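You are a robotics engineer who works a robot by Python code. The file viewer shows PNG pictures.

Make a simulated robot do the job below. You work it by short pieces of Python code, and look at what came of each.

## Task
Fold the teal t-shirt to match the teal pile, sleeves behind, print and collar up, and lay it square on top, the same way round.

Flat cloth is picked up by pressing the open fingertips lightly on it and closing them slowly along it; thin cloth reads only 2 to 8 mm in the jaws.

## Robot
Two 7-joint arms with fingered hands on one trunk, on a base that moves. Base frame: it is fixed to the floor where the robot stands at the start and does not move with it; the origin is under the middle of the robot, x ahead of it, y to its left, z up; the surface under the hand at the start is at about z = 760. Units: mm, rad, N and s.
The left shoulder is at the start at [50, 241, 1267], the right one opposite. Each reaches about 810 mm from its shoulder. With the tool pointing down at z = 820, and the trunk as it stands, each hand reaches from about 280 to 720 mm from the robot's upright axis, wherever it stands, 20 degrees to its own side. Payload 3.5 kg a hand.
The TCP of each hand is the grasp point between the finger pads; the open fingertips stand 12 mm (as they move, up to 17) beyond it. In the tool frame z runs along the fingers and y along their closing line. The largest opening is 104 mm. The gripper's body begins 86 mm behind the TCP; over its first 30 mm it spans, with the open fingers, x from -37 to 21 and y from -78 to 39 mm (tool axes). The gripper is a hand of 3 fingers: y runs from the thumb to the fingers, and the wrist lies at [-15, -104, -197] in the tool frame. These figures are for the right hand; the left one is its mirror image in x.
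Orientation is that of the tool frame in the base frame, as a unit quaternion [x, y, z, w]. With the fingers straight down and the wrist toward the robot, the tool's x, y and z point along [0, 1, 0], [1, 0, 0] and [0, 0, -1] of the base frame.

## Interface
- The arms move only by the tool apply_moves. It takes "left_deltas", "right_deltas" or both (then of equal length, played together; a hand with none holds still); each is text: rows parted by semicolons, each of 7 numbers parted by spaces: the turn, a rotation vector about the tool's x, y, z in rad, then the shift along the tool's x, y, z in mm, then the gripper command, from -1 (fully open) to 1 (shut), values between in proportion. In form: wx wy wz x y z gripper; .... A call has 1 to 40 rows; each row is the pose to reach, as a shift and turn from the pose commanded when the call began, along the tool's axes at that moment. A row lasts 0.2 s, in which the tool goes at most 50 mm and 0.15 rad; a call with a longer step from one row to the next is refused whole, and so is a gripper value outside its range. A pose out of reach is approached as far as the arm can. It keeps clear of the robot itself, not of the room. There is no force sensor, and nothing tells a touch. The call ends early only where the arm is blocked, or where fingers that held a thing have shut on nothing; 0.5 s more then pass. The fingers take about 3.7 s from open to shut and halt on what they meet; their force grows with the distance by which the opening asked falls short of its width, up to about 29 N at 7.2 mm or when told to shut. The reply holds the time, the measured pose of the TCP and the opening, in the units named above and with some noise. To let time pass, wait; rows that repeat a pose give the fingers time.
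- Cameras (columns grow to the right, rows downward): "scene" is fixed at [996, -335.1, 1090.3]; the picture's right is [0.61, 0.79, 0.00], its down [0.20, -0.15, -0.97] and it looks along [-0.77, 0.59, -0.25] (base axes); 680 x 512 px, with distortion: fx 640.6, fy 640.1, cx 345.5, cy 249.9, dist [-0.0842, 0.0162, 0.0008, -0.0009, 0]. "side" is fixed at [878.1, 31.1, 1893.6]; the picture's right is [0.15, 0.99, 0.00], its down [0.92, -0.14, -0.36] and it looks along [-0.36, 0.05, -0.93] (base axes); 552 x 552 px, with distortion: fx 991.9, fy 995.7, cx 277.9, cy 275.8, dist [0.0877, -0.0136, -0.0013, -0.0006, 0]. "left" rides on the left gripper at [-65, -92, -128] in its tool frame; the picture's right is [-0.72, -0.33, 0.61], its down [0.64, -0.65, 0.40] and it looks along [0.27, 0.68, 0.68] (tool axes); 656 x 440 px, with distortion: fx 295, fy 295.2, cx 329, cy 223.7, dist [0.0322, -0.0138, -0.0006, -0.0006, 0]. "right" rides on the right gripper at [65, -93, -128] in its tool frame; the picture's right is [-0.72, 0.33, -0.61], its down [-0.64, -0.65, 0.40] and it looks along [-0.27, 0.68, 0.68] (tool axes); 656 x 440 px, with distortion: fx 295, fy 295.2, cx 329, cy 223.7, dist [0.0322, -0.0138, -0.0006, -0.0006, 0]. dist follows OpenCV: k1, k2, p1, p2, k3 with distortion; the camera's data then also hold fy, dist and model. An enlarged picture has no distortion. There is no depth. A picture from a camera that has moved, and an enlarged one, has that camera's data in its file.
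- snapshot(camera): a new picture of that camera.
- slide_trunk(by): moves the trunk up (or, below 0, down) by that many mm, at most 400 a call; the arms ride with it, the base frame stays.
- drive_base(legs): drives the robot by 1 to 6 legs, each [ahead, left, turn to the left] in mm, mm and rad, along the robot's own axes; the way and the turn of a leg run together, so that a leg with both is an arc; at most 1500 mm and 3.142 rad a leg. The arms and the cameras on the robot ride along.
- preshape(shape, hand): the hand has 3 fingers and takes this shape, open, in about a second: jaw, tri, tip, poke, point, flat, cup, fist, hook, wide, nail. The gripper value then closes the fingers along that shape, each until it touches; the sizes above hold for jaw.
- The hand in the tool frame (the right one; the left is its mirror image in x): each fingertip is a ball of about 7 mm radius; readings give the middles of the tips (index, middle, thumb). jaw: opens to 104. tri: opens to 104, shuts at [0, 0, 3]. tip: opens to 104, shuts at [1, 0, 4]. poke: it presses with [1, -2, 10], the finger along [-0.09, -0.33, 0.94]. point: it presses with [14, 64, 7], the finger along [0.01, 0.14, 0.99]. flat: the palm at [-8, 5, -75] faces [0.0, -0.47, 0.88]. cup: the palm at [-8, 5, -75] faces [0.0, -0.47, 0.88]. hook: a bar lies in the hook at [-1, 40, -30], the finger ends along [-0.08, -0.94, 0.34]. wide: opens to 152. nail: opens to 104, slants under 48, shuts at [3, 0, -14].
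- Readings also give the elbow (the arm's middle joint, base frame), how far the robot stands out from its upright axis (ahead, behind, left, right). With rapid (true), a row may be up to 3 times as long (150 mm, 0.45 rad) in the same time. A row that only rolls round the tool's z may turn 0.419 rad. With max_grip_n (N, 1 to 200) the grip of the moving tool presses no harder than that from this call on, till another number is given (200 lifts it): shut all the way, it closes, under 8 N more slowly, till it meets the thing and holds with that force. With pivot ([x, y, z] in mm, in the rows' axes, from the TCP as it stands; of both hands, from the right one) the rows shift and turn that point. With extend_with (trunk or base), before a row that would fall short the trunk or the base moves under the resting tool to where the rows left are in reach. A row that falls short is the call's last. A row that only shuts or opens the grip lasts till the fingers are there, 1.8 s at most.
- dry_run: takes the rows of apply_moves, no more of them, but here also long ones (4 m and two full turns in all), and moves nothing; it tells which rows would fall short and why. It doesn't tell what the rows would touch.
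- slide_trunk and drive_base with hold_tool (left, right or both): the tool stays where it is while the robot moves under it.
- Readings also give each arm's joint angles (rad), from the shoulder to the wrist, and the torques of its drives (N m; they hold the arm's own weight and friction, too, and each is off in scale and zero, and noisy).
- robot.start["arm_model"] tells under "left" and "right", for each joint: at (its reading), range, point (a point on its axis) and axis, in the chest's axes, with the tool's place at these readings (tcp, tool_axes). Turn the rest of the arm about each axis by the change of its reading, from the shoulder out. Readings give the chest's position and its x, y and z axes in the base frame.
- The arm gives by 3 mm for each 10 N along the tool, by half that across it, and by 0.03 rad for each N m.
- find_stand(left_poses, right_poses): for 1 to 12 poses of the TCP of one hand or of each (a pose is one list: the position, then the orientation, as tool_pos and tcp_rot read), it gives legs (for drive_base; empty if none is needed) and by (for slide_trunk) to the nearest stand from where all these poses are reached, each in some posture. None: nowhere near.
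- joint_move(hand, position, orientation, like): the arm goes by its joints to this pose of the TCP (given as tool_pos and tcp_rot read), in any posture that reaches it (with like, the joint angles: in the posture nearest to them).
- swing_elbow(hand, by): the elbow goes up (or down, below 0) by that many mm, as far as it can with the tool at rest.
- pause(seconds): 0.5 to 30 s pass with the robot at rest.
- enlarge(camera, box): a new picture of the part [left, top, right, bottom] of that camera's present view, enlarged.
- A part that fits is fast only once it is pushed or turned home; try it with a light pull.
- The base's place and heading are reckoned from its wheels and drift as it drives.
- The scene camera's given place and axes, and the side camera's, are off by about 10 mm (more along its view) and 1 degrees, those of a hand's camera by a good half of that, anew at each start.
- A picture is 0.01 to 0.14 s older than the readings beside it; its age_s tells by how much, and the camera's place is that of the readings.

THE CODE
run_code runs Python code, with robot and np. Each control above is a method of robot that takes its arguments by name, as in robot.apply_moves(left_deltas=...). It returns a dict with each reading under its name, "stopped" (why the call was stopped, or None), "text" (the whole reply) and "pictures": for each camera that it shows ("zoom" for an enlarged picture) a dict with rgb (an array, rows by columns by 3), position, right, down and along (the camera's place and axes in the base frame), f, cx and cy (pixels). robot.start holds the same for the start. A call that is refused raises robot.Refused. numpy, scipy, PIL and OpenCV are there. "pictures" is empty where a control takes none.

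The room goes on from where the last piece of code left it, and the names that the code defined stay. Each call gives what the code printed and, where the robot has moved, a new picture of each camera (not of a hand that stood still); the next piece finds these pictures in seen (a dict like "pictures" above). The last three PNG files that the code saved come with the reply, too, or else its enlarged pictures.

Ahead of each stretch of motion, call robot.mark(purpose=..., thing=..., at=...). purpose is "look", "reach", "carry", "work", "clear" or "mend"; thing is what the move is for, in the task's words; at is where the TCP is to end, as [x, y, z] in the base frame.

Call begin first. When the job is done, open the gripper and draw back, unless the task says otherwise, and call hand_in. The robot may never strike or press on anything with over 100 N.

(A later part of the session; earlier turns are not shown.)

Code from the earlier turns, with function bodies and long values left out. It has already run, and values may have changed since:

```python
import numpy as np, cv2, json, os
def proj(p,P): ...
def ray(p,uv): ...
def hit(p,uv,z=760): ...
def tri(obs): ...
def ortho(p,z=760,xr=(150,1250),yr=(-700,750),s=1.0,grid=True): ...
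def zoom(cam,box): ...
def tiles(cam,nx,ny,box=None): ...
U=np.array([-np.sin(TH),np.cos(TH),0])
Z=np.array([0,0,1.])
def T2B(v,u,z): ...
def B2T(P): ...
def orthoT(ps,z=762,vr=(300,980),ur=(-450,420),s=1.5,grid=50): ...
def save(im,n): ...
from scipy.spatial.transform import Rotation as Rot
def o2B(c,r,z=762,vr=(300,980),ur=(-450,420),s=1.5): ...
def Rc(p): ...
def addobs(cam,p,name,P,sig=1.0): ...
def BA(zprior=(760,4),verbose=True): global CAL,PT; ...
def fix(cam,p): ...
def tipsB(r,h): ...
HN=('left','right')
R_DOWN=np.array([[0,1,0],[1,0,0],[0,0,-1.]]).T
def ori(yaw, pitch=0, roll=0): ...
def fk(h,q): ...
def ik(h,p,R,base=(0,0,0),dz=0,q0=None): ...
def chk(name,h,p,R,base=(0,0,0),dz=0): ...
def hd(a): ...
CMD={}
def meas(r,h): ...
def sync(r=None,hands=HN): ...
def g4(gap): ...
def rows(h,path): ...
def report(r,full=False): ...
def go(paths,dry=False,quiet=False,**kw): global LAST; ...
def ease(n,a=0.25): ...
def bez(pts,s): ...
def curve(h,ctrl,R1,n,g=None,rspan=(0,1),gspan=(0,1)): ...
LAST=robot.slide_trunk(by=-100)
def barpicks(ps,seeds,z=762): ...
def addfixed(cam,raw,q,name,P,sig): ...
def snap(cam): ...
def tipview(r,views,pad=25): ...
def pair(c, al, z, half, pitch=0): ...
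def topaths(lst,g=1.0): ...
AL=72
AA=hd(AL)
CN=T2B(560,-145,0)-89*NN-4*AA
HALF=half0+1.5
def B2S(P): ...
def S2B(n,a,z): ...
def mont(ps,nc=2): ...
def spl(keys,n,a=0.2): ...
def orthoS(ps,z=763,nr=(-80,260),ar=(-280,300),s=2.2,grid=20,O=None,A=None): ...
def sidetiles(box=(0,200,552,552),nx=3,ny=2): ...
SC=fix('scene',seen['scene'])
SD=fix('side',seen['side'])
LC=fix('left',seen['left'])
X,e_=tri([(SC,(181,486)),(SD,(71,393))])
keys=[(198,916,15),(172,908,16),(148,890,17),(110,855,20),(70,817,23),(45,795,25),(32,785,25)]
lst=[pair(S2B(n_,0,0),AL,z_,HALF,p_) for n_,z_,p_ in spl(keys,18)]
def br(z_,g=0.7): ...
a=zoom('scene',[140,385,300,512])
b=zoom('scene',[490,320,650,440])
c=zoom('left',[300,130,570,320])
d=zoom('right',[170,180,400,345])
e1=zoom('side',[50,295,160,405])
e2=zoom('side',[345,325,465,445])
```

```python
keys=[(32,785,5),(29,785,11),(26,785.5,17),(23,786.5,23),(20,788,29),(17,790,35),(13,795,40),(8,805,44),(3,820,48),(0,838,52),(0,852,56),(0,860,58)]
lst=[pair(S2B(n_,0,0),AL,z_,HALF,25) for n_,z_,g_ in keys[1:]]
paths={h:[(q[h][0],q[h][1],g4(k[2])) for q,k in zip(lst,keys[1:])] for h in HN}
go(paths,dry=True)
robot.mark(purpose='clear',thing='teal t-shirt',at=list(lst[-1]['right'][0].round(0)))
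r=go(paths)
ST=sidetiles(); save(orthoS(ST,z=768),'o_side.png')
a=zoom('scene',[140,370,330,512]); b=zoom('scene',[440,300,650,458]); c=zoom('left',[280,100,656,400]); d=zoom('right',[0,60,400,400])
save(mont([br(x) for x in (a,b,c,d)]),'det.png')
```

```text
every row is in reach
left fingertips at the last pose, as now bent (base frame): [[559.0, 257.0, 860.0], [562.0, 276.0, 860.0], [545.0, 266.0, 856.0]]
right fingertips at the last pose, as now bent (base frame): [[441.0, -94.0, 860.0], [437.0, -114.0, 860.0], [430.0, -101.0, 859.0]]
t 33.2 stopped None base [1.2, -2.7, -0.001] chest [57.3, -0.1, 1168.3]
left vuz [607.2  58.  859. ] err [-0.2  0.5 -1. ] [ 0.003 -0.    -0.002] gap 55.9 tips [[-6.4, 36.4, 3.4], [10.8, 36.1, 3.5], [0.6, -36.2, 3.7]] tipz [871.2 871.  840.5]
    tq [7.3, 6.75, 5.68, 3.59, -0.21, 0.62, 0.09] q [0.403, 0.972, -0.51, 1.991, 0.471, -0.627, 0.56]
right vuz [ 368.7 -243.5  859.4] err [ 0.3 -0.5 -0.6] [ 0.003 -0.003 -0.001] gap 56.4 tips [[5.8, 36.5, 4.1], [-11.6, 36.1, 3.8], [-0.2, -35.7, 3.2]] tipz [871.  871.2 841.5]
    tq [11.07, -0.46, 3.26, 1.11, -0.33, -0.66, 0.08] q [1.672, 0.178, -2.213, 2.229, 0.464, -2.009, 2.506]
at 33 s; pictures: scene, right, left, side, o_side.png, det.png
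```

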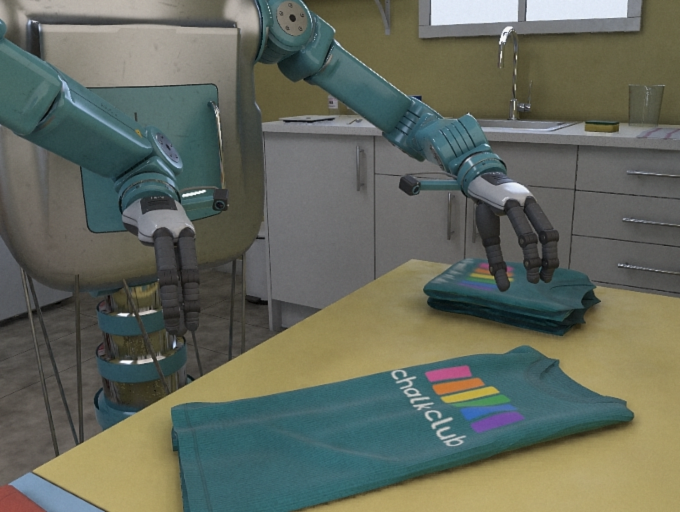

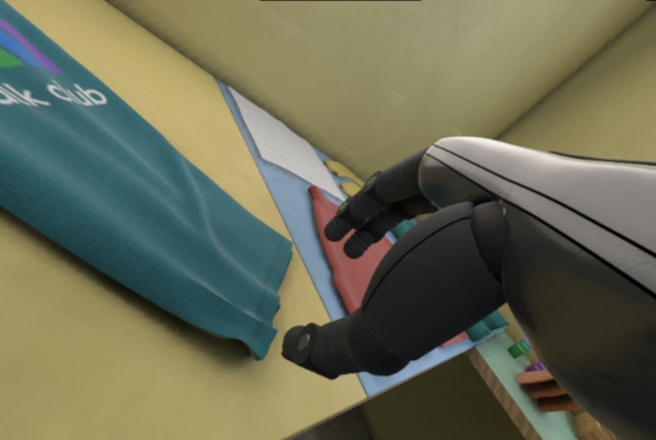

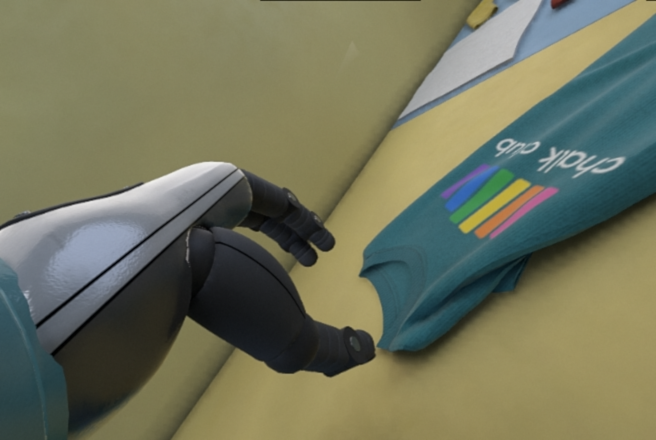

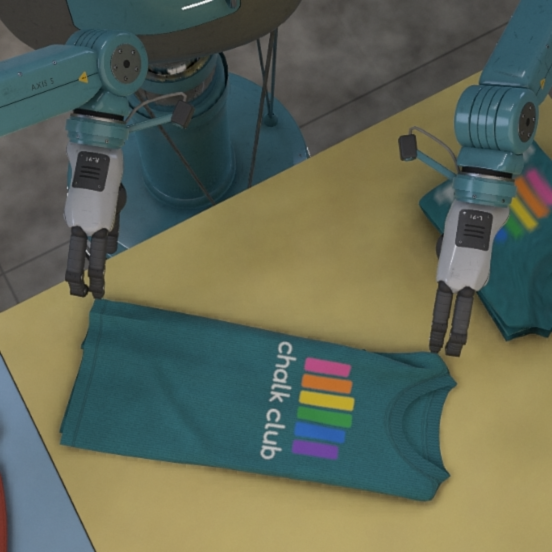

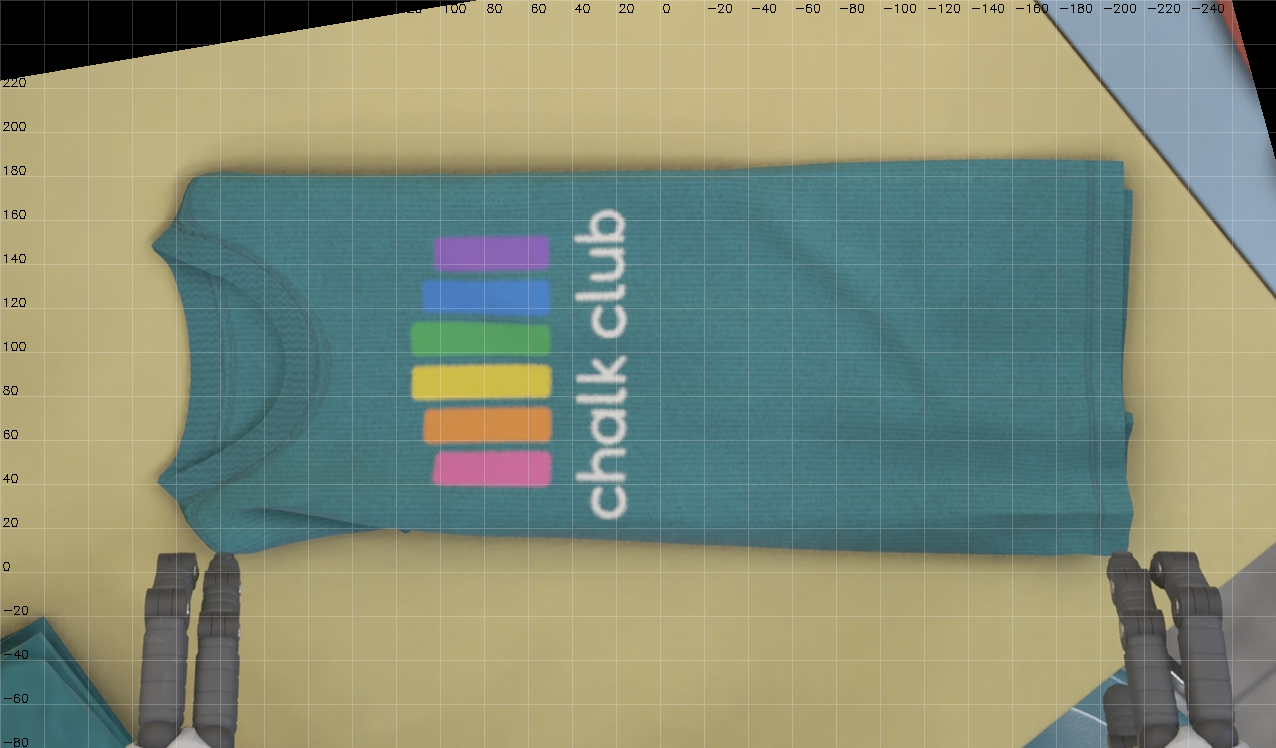

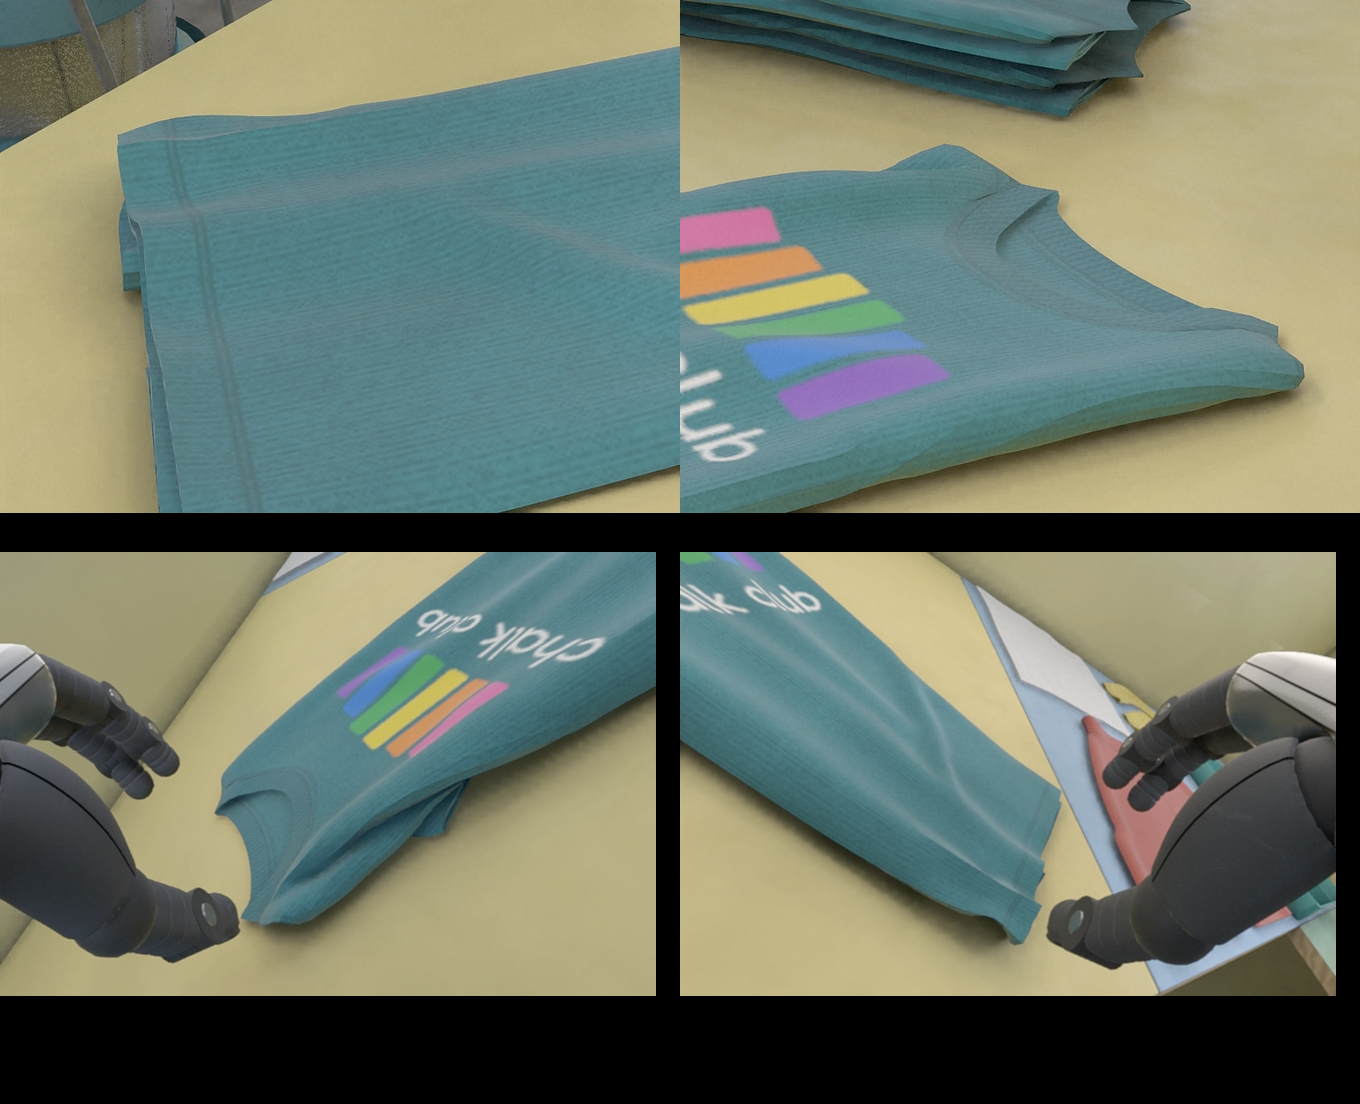

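```python
PHI,PSI=12,4
def pick2(z,phi=PHI,psi=PSI):
    return {'left':(S2B(33,1,z),ori(AL-phi,0,-psi)),'right':(S2B(163,1,z),ori(AL+phi,0,psi))}
PAL=21.7
def place(v,z,pitch,phi=PHI,psi=PSI,half=65):
    c=T2B(v,230,z); out={}
    for h,sg in (('left',1),('right',-1)):
        Rl=Rot.from_euler('z',-sg*phi,degrees=True).as_matrix()@Rot.from_euler('x',-sg*psi,degrees=True).as_matrix()
        out[h]=(c+sg*half*hd(PAL+90),Rot.from_euler('z',PAL,degrees=True).as_matrix()@Rot.from_euler('y',-pitch,degrees=True).as_matrix()@Rl@R_DOWN)
    return out
qn={h:np.array(LAST[h+'_joint angles']) for h in HN}
def ev(poses,base,dz=-100):
    s=''
    for h in HN:
        e,q,m,pts=ik(h,*poses[h],base,dz); s+=f' {h[0]} e{e:4.1f} m{m:.2f} q2 {q[1]:5.2f} el {q[3]:.2f} q6 {q[5]:5.2f} |'
    return s
for vb,ub in [(20,0),(20,-60),(20,-120),(20,-180)]:
    for hb in (15,22,30,38):
        b=T2B(vb,ub,0); base=(b[0],b[1],hb); print(vb,ub,hb,ev(pick2(777),base),'  up',ev(pick2(1050),base))
print()
for vb,ub in [(20,0),(20,60),(20,120),(20,200)]:
    for hb in (25,35,42):
        b=T2B(vb,ub,0); base=(b[0],b[1],hb); print(vb,ub,hb,ev(place(670,1040,10),base),'  near',ev(place(460,822,30),base))
```

```text
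20 0 15  l e 0.0 m0.13 q2 -0.27 el 0.94 q6 -1.68 | r e 1.5 m0.17 q2  0.07 el 0.21 q6 -1.16 |   up  l e 0.0 m0.18 q2 -0.22 el 1.19 q6 -1.75 | r e 0.0 m0.52 q2  0.33 el 0.79 q6 -1.49 |
20 0 22  l e11.9 m0.03 q2 -0.37 el 0.87 q6 -1.57 | r e 0.0 m0.75 q2  0.41 el 0.79 q6 -1.16 |   up  l e 1.9 m0.03 q2 -0.37 el 1.02 q6 -1.83 | r e 0.0 m0.54 q2  0.59 el 1.07 q6 -1.47 |
20 0 30  l e39.8 m0.03 q2 -0.37 el 0.99 q6 -1.49 | r e 0.0 m0.88 q2  0.67 el 1.07 q6 -1.12 |   up  l e32.3 m0.03 q2 -0.37 el 1.14 q6 -1.69 | r e 0.0 m0.56 q2  0.86 el 1.29 q6 -1.45 |
20 0 38  l e67.4 m0.03 q2 -0.37 el 1.08 q6 -1.39 | r e 0.0 m0.94 q2  0.88 el 1.26 q6 -1.06 |   up  l e62.3 m0.03 q2 -0.37 el 1.25 q6 -1.53 | r e 0.0 m0.58 q2  1.12 el 1.46 q6 -1.42 |
20 -60 15  l e 0.0 m0.25 q2 -0.03 el 1.27 q6 -1.76 | r e 0.1 m0.26 q2  0.01 el 0.29 q6 -1.09 |   up  l e 0.0 m0.30 q2 -0.02 el 1.47 q6 -1.71 | r e 0.0 m0.57 q2  0.24 el 0.83 q6 -1.44 |
20 -60 22  l e 0.0 m0.20 q2 -0.20 el 1.09 q6 -1.68 | r e 0.0 m0.73 q2  0.33 el 0.82 q6 -1.10 |   up  l e 0.0 m0.24 q2 -0.16 el 1.31 q6 -1.71 | r e 0.0 m0.58 q2  0.49 el 1.10 q6 -1.43 |
20 -60 30  l e 4.0 m0.03 q2 -0.37 el 0.91 q6 -1.55 | r e 0.0 m0.94 q2  0.59 el 1.10 q6 -1.06 |   up  l e 0.0 m0.06 q2 -0.34 el 1.12 q6 -1.72 | r e 0.0 m0.60 q2  0.75 el 1.32 q6 -1.41 |
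20 -60 38  l e31.7 m0.03 q2 -0.37 el 1.02 q6 -1.46 | r e 0.0 m1.01 q2  0.82 el 1.30 q6 -1.00 |   up  l e25.1 m0.03 q2 -0.37 el 1.18 q6 -1.65 | r e 0.0 m0.62 q2  1.00 el 1.50 q6 -1.39 |
20 -120 15  l e 0.0 m0.19 q2 -0.02 el 1.50 q6 -1.82 | r e 2.1 m0.17 q2 -0.13 el 0.21 q6 -1.02 |   up  l e 0.0 m0.32 q2  0.18 el 1.69 q6 -1.69 | r e 0.0 m0.51 q2  0.11 el 0.78 q6 -1.39 |
20 -120 22  l e 0.0 m0.27 q2  0.01 el 1.35 q6 -1.73 | r e 0.0 m0.62 q2  0.22 el 0.79 q6 -1.04 |   up  l e 0.0 m0.33 q2  0.03 el 1.55 q6 -1.68 | r e 0.0 m0.62 q2  0.36 el 1.07 q6 -1.39 |
20 -120 30  l e 0.0 m0.23 q2 -0.17 el 1.17 q6 -1.64 | r e 0.0 m0.89 q2  0.49 el 1.09 q6 -1.01 |   up  l e 0.0 m0.27 q2 -0.13 el 1.38 q6 -1.68 | r e 0.0 m0.63 q2  0.62 el 1.31 q6 -1.38 |
20 -120 38  l e 0.0 m0.04 q2 -0.36 el 0.96 q6 -1.52 | r e 0.0 m1.05 q2  0.73 el 1.30 q6 -0.95 |   up  l e 0.0 m0.09 q2 -0.31 el 1.20 q6 -1.67 | r e 0.0 m0.64 q2  0.87 el 1.50 q6 -1.36 |
20 -180 15  l e 0.0 m0.24 q2  0.02 el 1.67 q6 -1.77 | r e 9.0 m0.17 q2 -0.23 el 0.20 q6 -0.93 |   up  l e 0.0 m0.31 q2  0.38 el 1.86 q6 -1.69 | r e 0.0 m0.36 q2 -0.04 el 0.65 q6 -1.33 |
20 -180 22  l e 0.0 m0.26 q2  0.20 el 1.54 q6 -1.75 | r e 0.0 m0.48 q2  0.08 el 0.66 q6 -0.97 |   up  l e 0.0 m0.34 q2  0.23 el 1.72 q6 -1.67 | r e 0.0 m0.61 q2  0.21 el 0.98 q6 -1.35 |
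20 -180 30  l e 0.0 m0.34 q2  0.02 el 1.37 q6 -1.67 | r e 0.0 m0.76 q2  0.36 el 1.01 q6 -0.97 |   up  l e 0.0 m0.35 q2  0.06 el 1.56 q6 -1.65 | r e 0.0 m0.65 q2  0.47 el 1.25 q6 -1.35 |
20 -180 38  l e 0.0 m0.24 q2 -0.16 el 1.19 q6 -1.57 | r e 0.0 m1.01 q2  0.61 el 1.25 q6 -0.92 |   up  l e 0.0 m0.29 q2 -0.11 el 1.40 q6 -1.65 | r e 0.0 m0.66 q2  0.72 el 1.45 q6 -1.34 |

20 0 25  l e 0.0 m0.75 q2  0.56 el 1.27 q6 -1.26 | r e 0.0 m0.08 q2 -0.33 el 0.52 q6 -1.05 |   near  l e 0.0 m0.39 q2  0.84 el 2.13 q6 -0.55 | r e 0.0 m0.32 q2 -0.08 el 1.54 q6 -1.47 |
20 0 35  l e 0.0 m0.65 q2  0.25 el 0.95 q6 -1.17 | r e 0.0 m0.46 q2  0.06 el 1.02 q6 -1.26 |   near  l e 0.0 m0.51 q2  0.76 el 2.00 q6 -0.56 | r e 0.0 m0.46 q2  0.06 el 1.69 q6 -1.54 |
20 0 42  l e 0.0 m0.42 q2  0.01 el 0.59 q6 -1.05 | r e 0.0 m0.66 q2  0.27 el 1.24 q6 -1.35 |   near  l e 0.0 m0.62 q2  0.65 el 1.89 q6 -0.56 | r e 0.0 m0.45 q2  0.13 el 1.79 q6 -1.56 |
20 60 25  l e 0.0 m0.73 q2  0.48 el 1.33 q6 -1.28 | r e 0.0 m0.37 q2 -0.04 el 0.96 q6 -1.17 |   near  l e 0.0 m0.33 q2  0.78 el 2.18 q6 -0.71 | r e 0.0 m0.52 q2  0.12 el 1.77 q6 -1.46 |
20 60 35  l e 0.0 m0.59 q2  0.19 el 1.02 q6 -1.17 | r e 0.0 m0.67 q2  0.27 el 1.28 q6 -1.31 |   near  l e 0.0 m0.47 q2  0.64 el 2.05 q6 -0.70 | r e 0.0 m0.50 q2  0.23 el 1.90 q6 -1.51 |
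20 60 42  l e 0.0 m0.38 q2 -0.02 el 0.70 q6 -1.04 | r e 0.0 m0.64 q2  0.48 el 1.47 q6 -1.36 |   near  l e 0.0 m0.57 q2  0.54 el 1.94 q6 -0.68 | r e 0.0 m0.48 q2  0.29 el 1.99 q6 -1.52 |
20 120 25  l e 0.0 m0.72 q2  0.38 el 1.34 q6 -1.29 | r e 0.0 m0.57 q2  0.17 el 1.20 q6 -1.22 |   near  l e 0.0 m0.33 q2  0.68 el 2.18 q6 -0.88 | r e 0.0 m0.56 q2  0.31 el 1.95 q6 -1.43 |
20 120 35  l e 0.0 m0.51 q2  0.11 el 1.03 q6 -1.16 | r e 0.0 m0.69 q2  0.46 el 1.47 q6 -1.32 |   near  l e 0.0 m0.46 q2  0.53 el 2.05 q6 -0.83 | r e 0.0 m0.43 q2  0.43 el 2.08 q6 -1.48 |
20 120 42  l e 0.0 m0.30 q2 -0.10 el 0.72 q6 -1.01 | r e 0.0 m0.65 q2  0.67 el 1.63 q6 -1.36 |   near  l e 0.0 m0.56 q2  0.42 el 1.95 q6 -0.79 | r e 0.0 m0.35 q2  0.49 el 2.16 q6 -1.50 |
20 200 25  l e 0.0 m0.63 q2  0.22 el 1.27 q6 -1.29 | r e 0.0 m0.77 q2  0.40 el 1.40 q6 -1.23 |   near  l e 0.0 m0.39 q2  0.49 el 2.12 q6 -1.06 | r e 0.0 m0.38 q2  0.58 el 2.14 q6 -1.35 |
20 200 35  l e 0.0 m0.36 q2 -0.04 el 0.94 q6 -1.11 | r e 0.0 m0.71 q2  0.70 el 1.64 q6 -1.29 |   near  l e 0.0 m0.52 q2  0.36 el 1.99 q6 -0.99 | r e 0.0 m0.26 q2  0.73 el 2.26 q6 -1.43 |
20 200 42  l e 0.0 m0.12 q2 -0.28 el 0.59 q6 -0.95 | r e 0.0 m0.68 q2  0.90 el 1.78 q6 -1.32 |   near  l e 0.0 m0.62 q2  0.26 el 1.89 q6 -0.93 | r e 0.0 m0.18 q2  0.81 el 2.33 q6 -1.47 |
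at 33 s; pictures: none, as the robot has not moved
```

```python
def leg_to(target,heading):
    x,y,th=LAST['robot x, y, heading']; dth=np.radians(heading)-th
    d=Rot.from_euler('z',-th-dth/2).apply([target[0]-x,target[1]-y,0]); k=1 if abs(dth)<1e-6 else (dth/2)/np.sin(dth/2)
    return [round(float(d[0]*k),1),round(float(d[1]*k),1),round(float(dth),4)]
lg=leg_to(T2B(30,-130,0),27); print(lg,T2B(30,-130,0))
robot.mark(purpose='reach',thing='teal t-shirt',at=list(S2B(163,1,815).round(0)))
LAST=robot.drive_base(legs=[lg]); sync(); report(LAST); print(LAST['stands out'])
im,_=tipview(LAST,[('scene','right'),('scene','left'),('side','right')],15); save(im,'tips.png')
```

```text
[45.6, -123.6, 0.4722] [  73.62712524 -111.26116316    0.        ]
t 35.0 stopped None base [71.5, -106.2, 0.469] chest [123.1, -83.8, 1168.4]
left vuz [543.2 199.9 859. ] err [0. 0. 0.] [0. 0. 0.] gap 55.9 tips [[-6.4, 36.4, 3.4], [10.8, 36.1, 3.5], [0.6, -36.2, 3.7]] tipz [871.2 871.  840.4]
    tq [7.52, 5.75, 5.47, 3.02, -0.31, 0.61, 0.03] q [0.401, 0.972, -0.51, 1.991, 0.471, -0.627, 0.56]
right vuz [ 468.3 -176.9  859.2] err [0. 0. 0.] [0. 0. 0.] gap 56.4 tips [[5.8, 36.5, 4.1], [-11.6, 36.1, 3.8], [-0.2, -35.7, 3.2]] tipz [870.8 871.  841.3]
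    tq [10.62, -0.34, 3.28, 1.52, -0.41, -0.74, 0.14] q [1.672, 0.178, -2.213, 2.227, 0.464, -2.007, 2.505]
[600.0, 240.0, 560.0, 350.0]
Traceback (most recent call last):
  File "code26", line 9, in <module>
    im,_=tipview(LAST,[('scene','right'),('scene','left'),('side','right')],15); save(im,'tips.png')
         ~~~~~~~^^^^^^^^^^^^^^^^^^^^^^^^^^^^^^^^^^^^^^^^^^^^^^^^^^^^^^^^^^^^^^^
  File "code12", line 24, in tipview
    return np.vstack([np.hstack(ims[i:i+2]) for i in range(0,len(ims),2)]),zs
           ~~~~~~~~~^^^^^^^^^^^^^^^^^^^^^^^^^^^^^^^^^^^^^^^^^^^^^^^^^^^^^^
ValueError: all the input array dimensions except for the concatenation axis must match exactly, but along dimension 1, the array at index 0 has size 1360 and the array at index 1 has size 680
at 35 s; pictures: scene, right, left, side, 128_zoom.png, 129_zoom.png, 130_zoom.png
```

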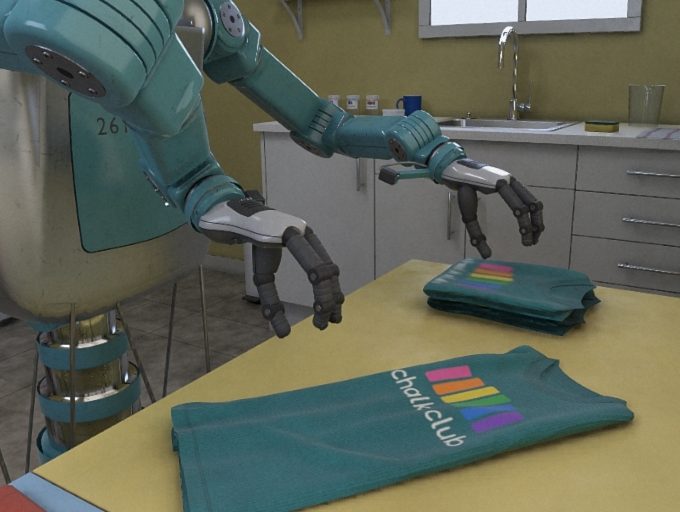

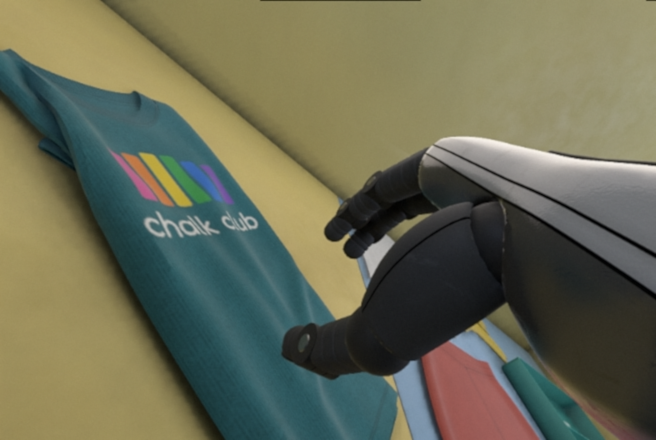

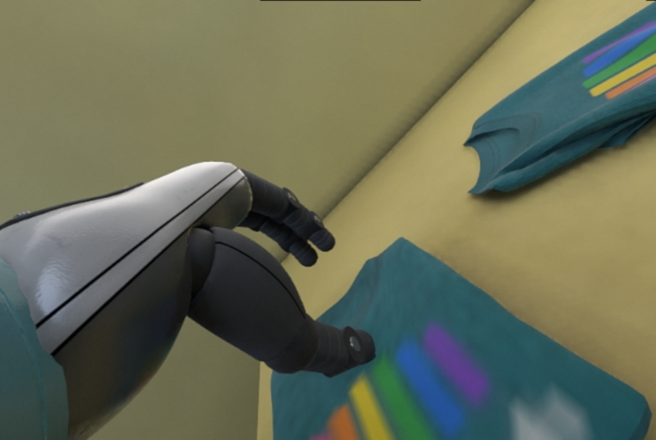

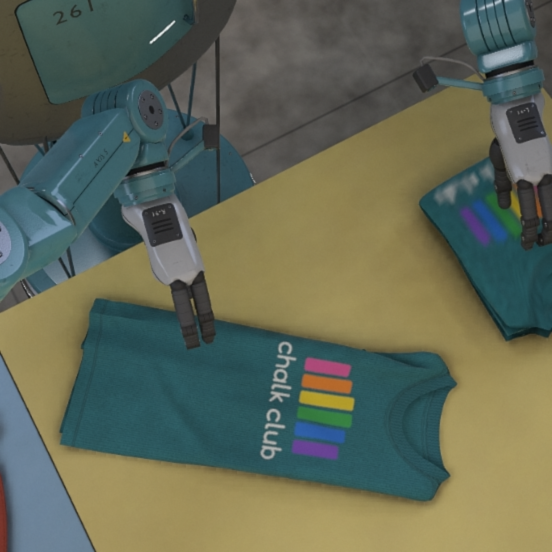

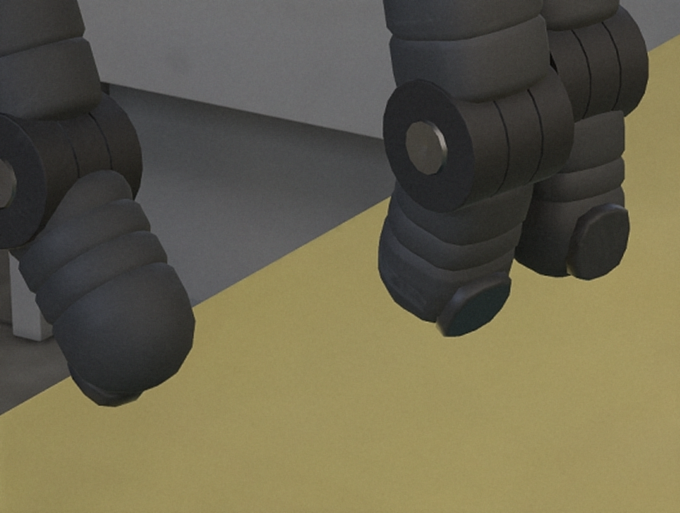

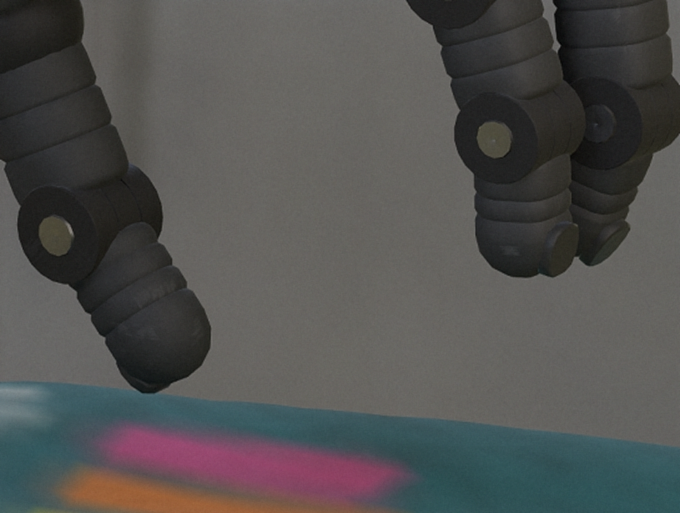

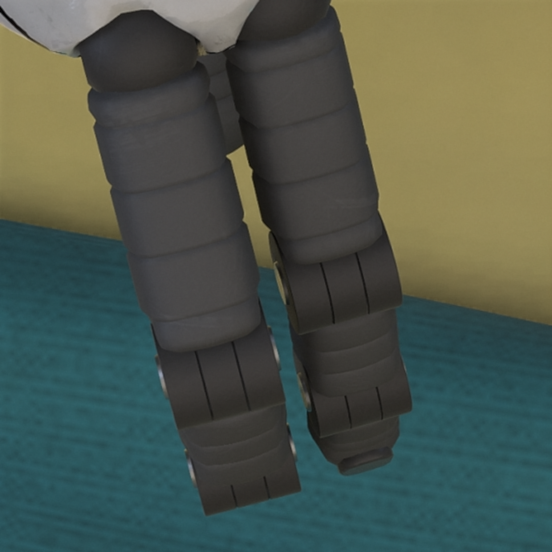

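```python
im,_=tipview(LAST,[('scene','right'),('scene','left'),('side','right'),('side','left')],15); save(im,'tips.png')
SC=fix('scene',seen['scene']); SD=fix('side',seen['side'])
for nme,(a,b) in dict(pink=((448,375),(328,367)),yel=((469,396),(327,402)),green=((477,404),(325,418)),purp=((498,421),(316,449)),c=((402,376),(285,349)),b=((453,440),(272,451))).items():
    X,e_=tri([(SC,a),(SD,b)]); print(nme,B2S(X).round(1),e_)
tg=pick2(815)
paths={'left':curve('left',[CMD['left'][0]+15*Z-90*U,tg['left'][0]+70*Z,tg['left'][0]],tg['left'][1],20,g4(66),rspan=(0.05,0.95)),
       'right':curve('right',[tg['right'][0]+70*Z,tg['right'][0]],tg['right'][1],20,g4(66),rspan=(0,0.9))}
go(paths,dry=True)
def campos(h,p,R): return p+R@np.array([-67 if h=='left' else 67,-105,-135.])
print([int(np.linalg.norm(campos('left',*a[:2])-campos('right',*b[:2]))) for a,b in zip(paths['left'],paths['right'])])
print([int(np.linalg.norm(a[0]-b[0])) for a,b in zip(paths['left'],paths['right'])])
```

```text
pink [ 48.9  76.8 776.4] [array([0.4, 0.1]), array([-0.3, -0.3])]
yel [ 88.   81.2 769.5] [array([1.3, 0.3]), array([-0.8, -0.9])]
green [106.3  80.9 769.5] [array([2.3, 0.6]), array([-1.4, -1.5])]
purp [145.3  77.8 772.6] [array([0.2, 0.1]), array([-0.1, -0.2])]
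c [ 38.   25.5 780.2] [array([-1.3, -0.3]), array([0.9, 0.8])]
b [153.8  27.2 768.3] [array([2.3, 0.6]), array([-1.3, -1.4])]
every row is in reach
left fingertips at the last pose, as now bent (base frame): [[544.0, 103.0, 812.0], [530.0, 111.0, 811.0], [502.0, 44.0, 812.0]]
right fingertips at the last pose, as now bent (base frame): [[642.0, 71.0, 811.0], [659.0, 69.0, 810.0], [641.0, -1.0, 812.0]]
[247, 243, 232, 218, 203, 189, 175, 161, 148, 135, 123, 111, 100, 91, 84, 79, 73, 63, 61, 61]
[378, 368, 353, 334, 315, 295, 275, 256, 238, 220, 204, 188, 174, 162, 152, 143, 136, 131, 130, 129]
at 35 s; pictures: scene, side, tips.png
```

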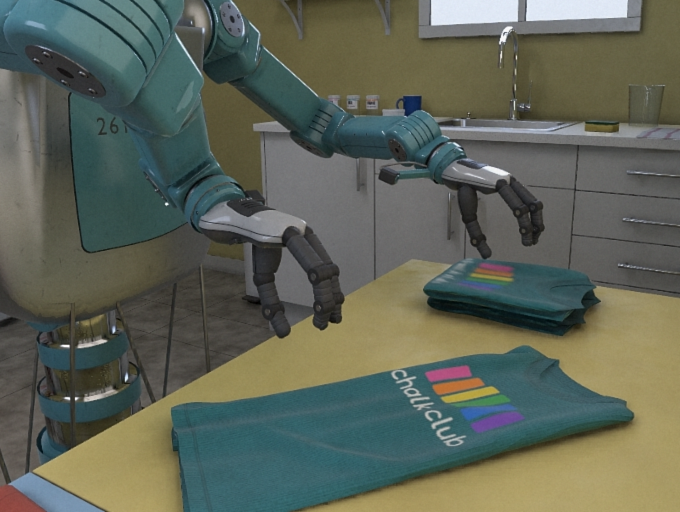

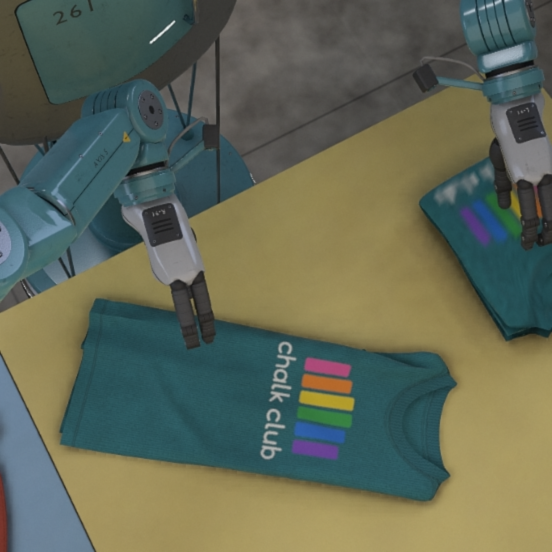

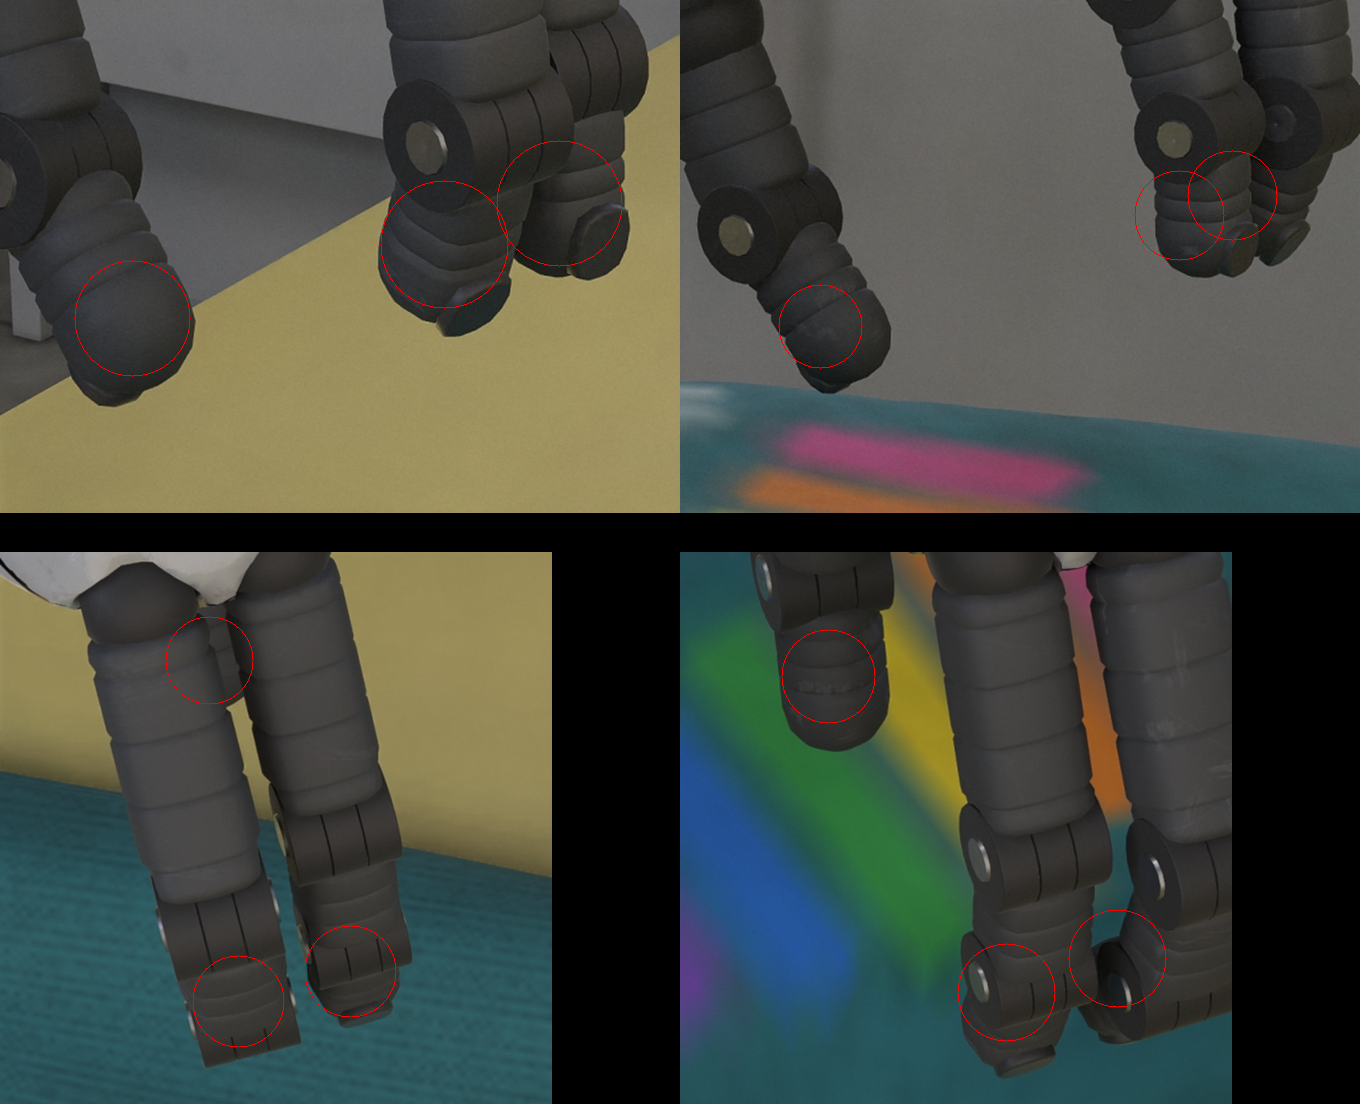

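```python
def pick2(z,phi=PHI,psi=PSI):
    return {'left':(S2B(35,1,z),ori(AL-phi,0,-psi)),'right':(S2B(164,1,z),ori(AL+phi,0,psi))}
tg=pick2(808)
paths={'left':curve('left',[CMD['left'][0]+15*Z-90*U,tg['left'][0]+75*Z,tg['left'][0]],tg['left'][1],20,g4(66),rspan=(0.05,0.95)),
       'right':curve('right',[tg['right'][0]+75*Z,tg['right'][0]],tg['right'][1],20,g4(66),rspan=(0,0.9))}
robot.mark(purpose='reach',thing='teal t-shirt',at=list(tg['right'][0].round(0)))
r=go(paths)
for h in HN: print(h,B2S(tipsB(r,h)).round(1))
im,_=tipview(LAST,[('scene','right'),('scene','left'),('side','right'),('side','left')],25); save(im,'tips.png')
```

```text
t 39.6 stopped None base [71.7, -106.4, 0.469] chest [123.3, -83.8, 1168.4]
left vuz [ 515.6 -113.5  807.9] err [-0.3  0.3 -0.1] [-0.002 -0.     0.005] gap 67.3 tips [[-6.4, 40.0, 4.2], [10.8, 40.2, 3.8], [-0.3, -40.1, 3.1]] tipz [804.2 803.4 804.7]
    tq [9.51, -5.11, 3.38, 4.71, -0.64, 0.18, -0.06] q [0.822, -0.133, -1.091, 1.489, -0.134, -1.885, 1.576]
right vuz [ 617.2 -194.4  807.8] err [ 0.4 -0.3 -0.2] [-0.004 -0.001 -0.001] gap 64.6 tips [[5.9, 41.0, 4.3], [-11.2, 39.7, 4.2], [-0.1, -39.3, 3.8]] tipz [804.1 803.  803.8]
    tq [14.45, -0.03, 4.61, -0.2, 0.28, 0.46, 0.11] q [1.642, 0.581, -1.997, 1.321, 2.042, -0.51, -0.536]
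left [[ 49.7  38.7 804.2]
 [ 32.9  42.6 803.4]
 [ 26.6 -38.2 804.7]]
right [[149.9  39.8 804.1]
 [166.9  42.1 803. ]
 [172.5 -37.5 803.8]]
at 40 s; pictures: scene, right, left, side, tips.png
```

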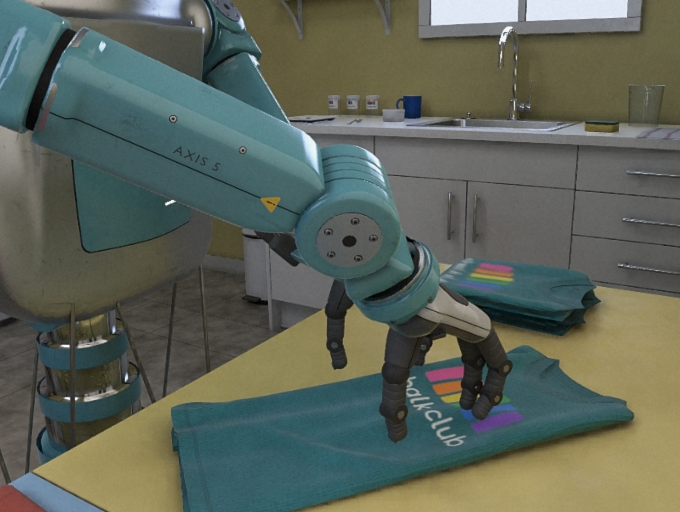

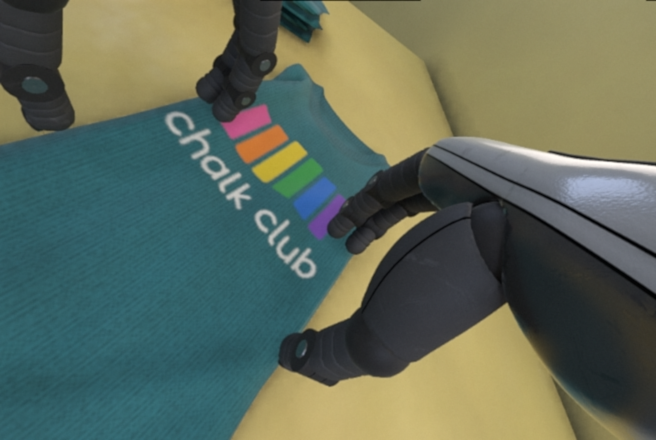

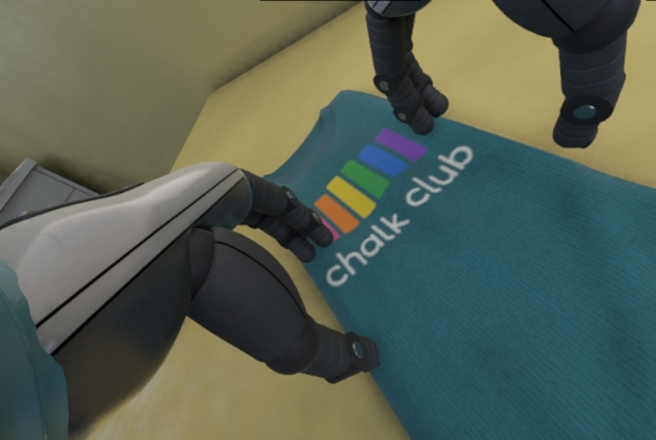

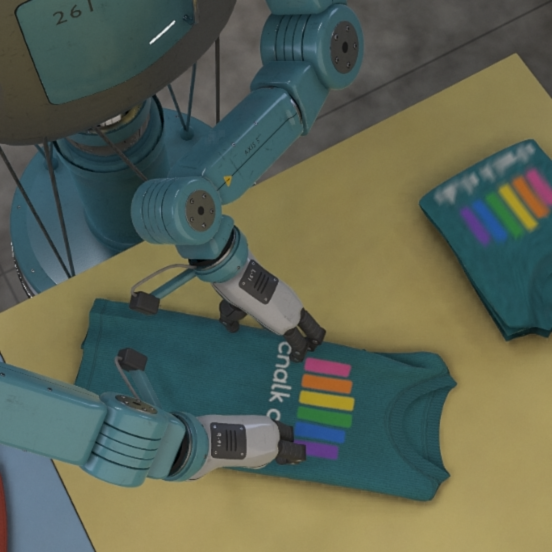

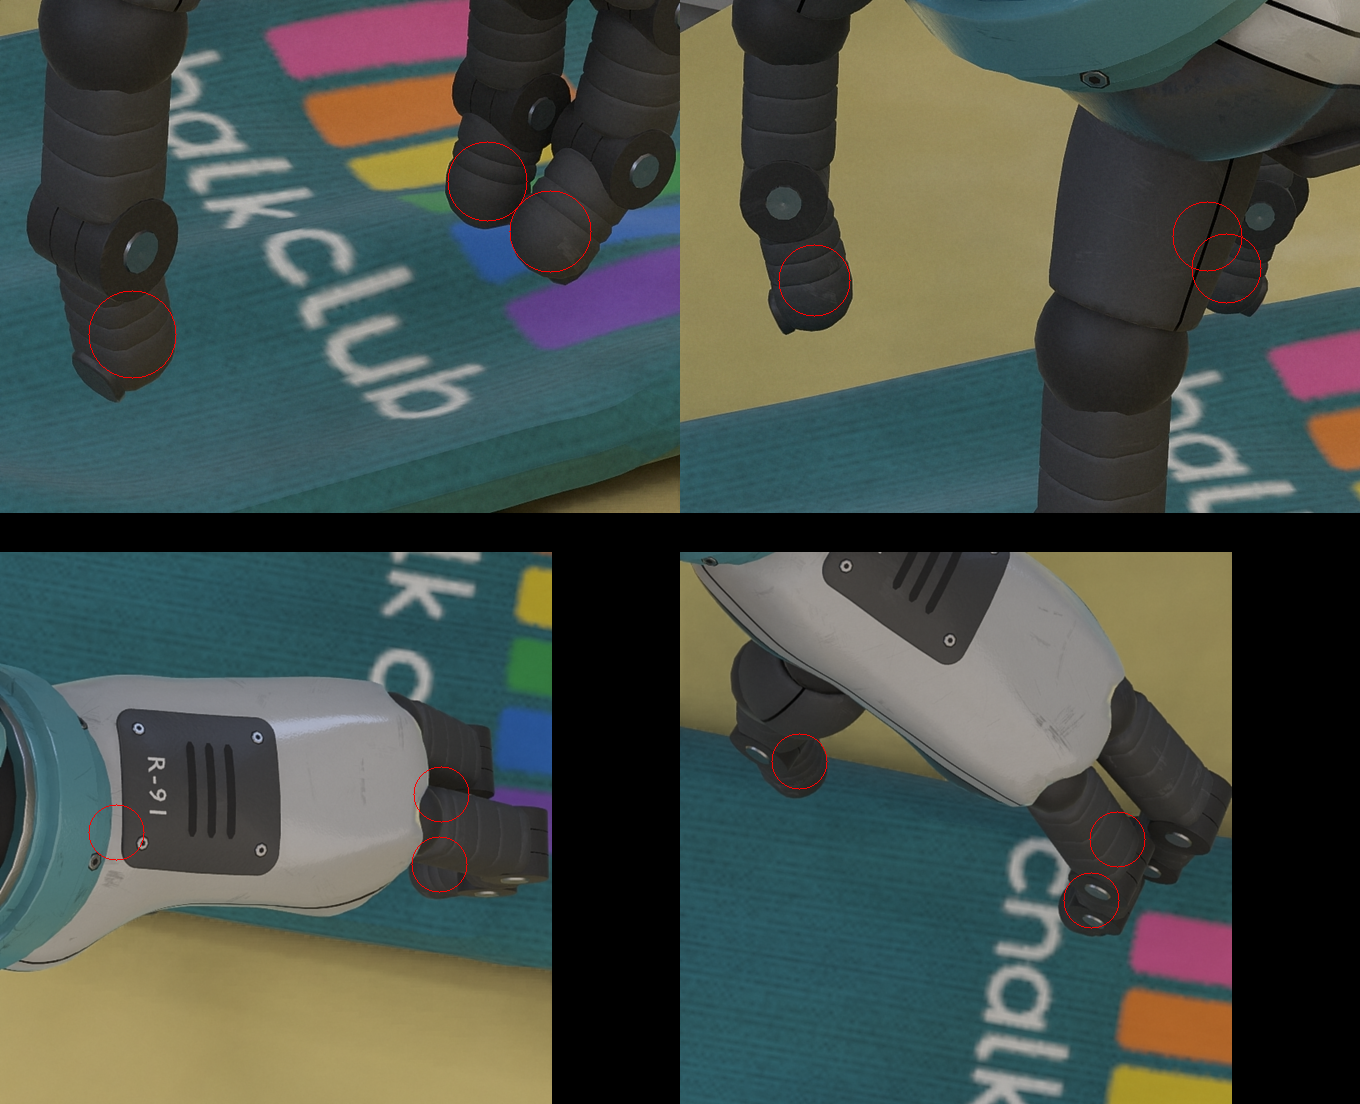

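```python
robot.mark(purpose='reach',thing='teal t-shirt',at=list(S2B(164,1,774).round(0)))
lst=[pick2(z) for z in (803,795,788,782,778,775.5,773.5)]
r=go(topaths(lst,g4(66)))
```

```text
t 41.4 stopped None base [71.7, -106.4, 0.469] chest [122.8, -84.0, 1168.5]
left vuz [ 516.  -113.9  775.8] err [ 0.1 -0.2  2.3] [-0.005 -0.003 -0.001] gap 64.4 tips [[-6.4, 40.0, 4.2], [10.8, 40.2, 3.8], [0.7, -40.3, 2.0]] tipz [772.3 771.4 773.5]
    tq [8.52, -4.16, 2.96, 2.62, -0.03, 0.17, -0.04] q [0.925, -0.079, -1.285, 1.41, 0.054, -1.806, 1.78]
right vuz [ 616.9 -193.7  775.1] err [0.1 0.3 1.6] [-0.004 -0.001 -0.003] gap 65.1 tips [[5.9, 41.0, 4.3], [-11.1, 40.4, 3.3], [-0.4, -41.8, 2.7]] tipz [771.4 771.2 772.2]
    tq [12.54, 1.43, 3.47, -0.08, 0.13, 0.14, 0.04] q [1.552, 0.55, -1.967, 1.243, 2.058, -0.483, -0.611]
at 41 s; pictures: scene, right, left, side
```

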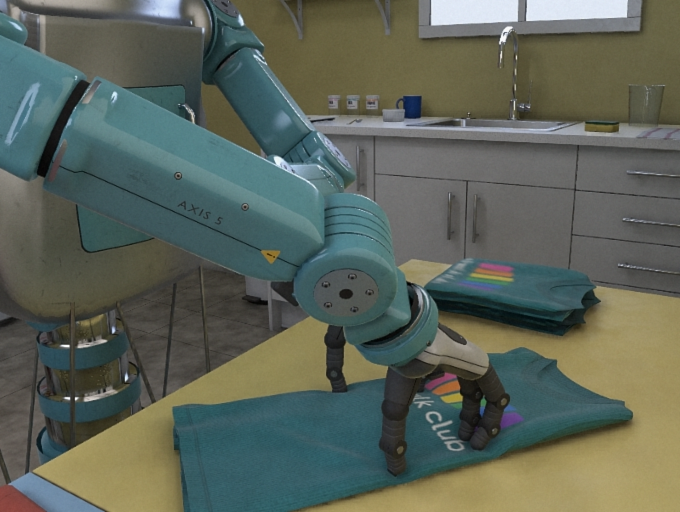

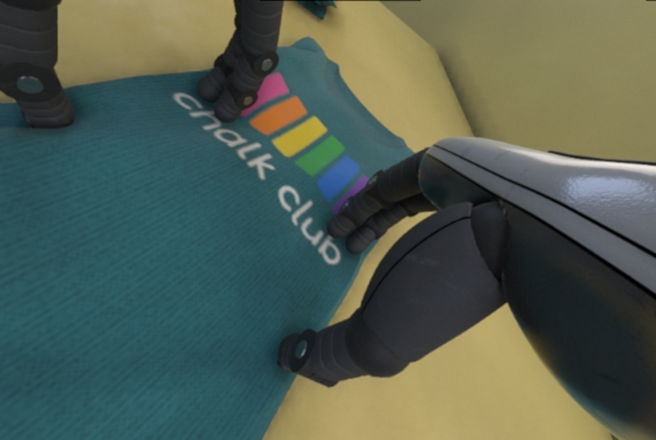

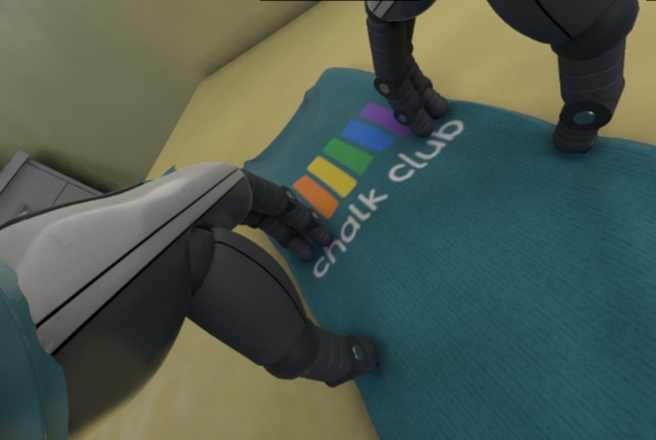

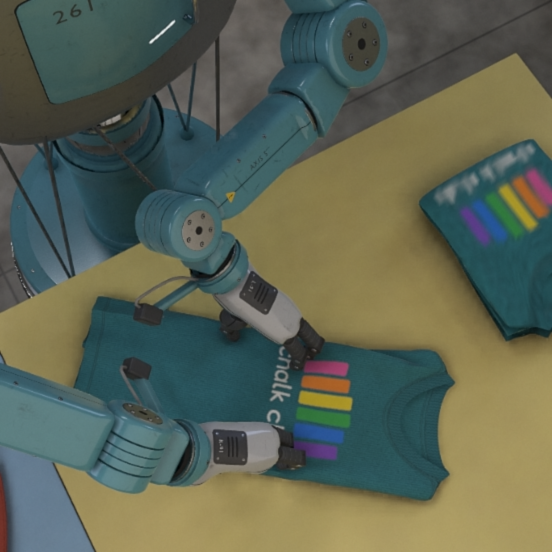

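```python
robot.mark(purpose='reach',thing='teal t-shirt',at=list(S2B(164,1,774).round(0)))
gaps=list(np.arange(61,15,-4.5))+[10,0,0]
r=go({h:[(CMD[h][0],CMD[h][1],g4(g)) for g in gaps] for h in HN})
a=zoom('scene',[340,370,520,505]); b=zoom('side',[220,300,400,480]); c=zoom('left',[260,60,620,360]); d=zoom('right',[40,60,400,360])
save(mont([br(x) for x in (a,b,c,d)]),'det.png')
```

```text
t 46.6 stopped None base [71.7, -106.4, 0.469] chest [123.1, -83.8, 1168.4]
left vuz [ 515.9 -113.8  775. ] err [ 0.1 -0.1  1.5] [-0.003 -0.002 -0.002] gap 8.7 tips [[-7.9, 10.6, 2.5], [11.3, 10.7, 1.9], [-2.1, -3.9, 0.2]] tipz [773.1 772.3 774.9]
    tq [8.66, -4.17, 3.26, 2.82, -0.1, -0.19, -0.06] q [0.923, -0.079, -1.283, 1.41, 0.056, -1.805, 1.778]
right vuz [ 617.2 -193.9  774.7] err [0.3 0.1 1.2] [-0.002 -0.002 -0.003] gap 11.1 tips [[7.2, 11.3, 3.4], [-10.9, 12.6, 2.7], [2.3, -4.5, 0.0]] tipz [771.8 771.3 774.8]
    tq [12.95, 1.33, 3.34, -0.51, 0.14, 0.16, 0.08] q [1.552, 0.55, -1.967, 1.243, 2.058, -0.485, -0.611]
at 47 s; pictures: scene, right, left, side, det.png
```

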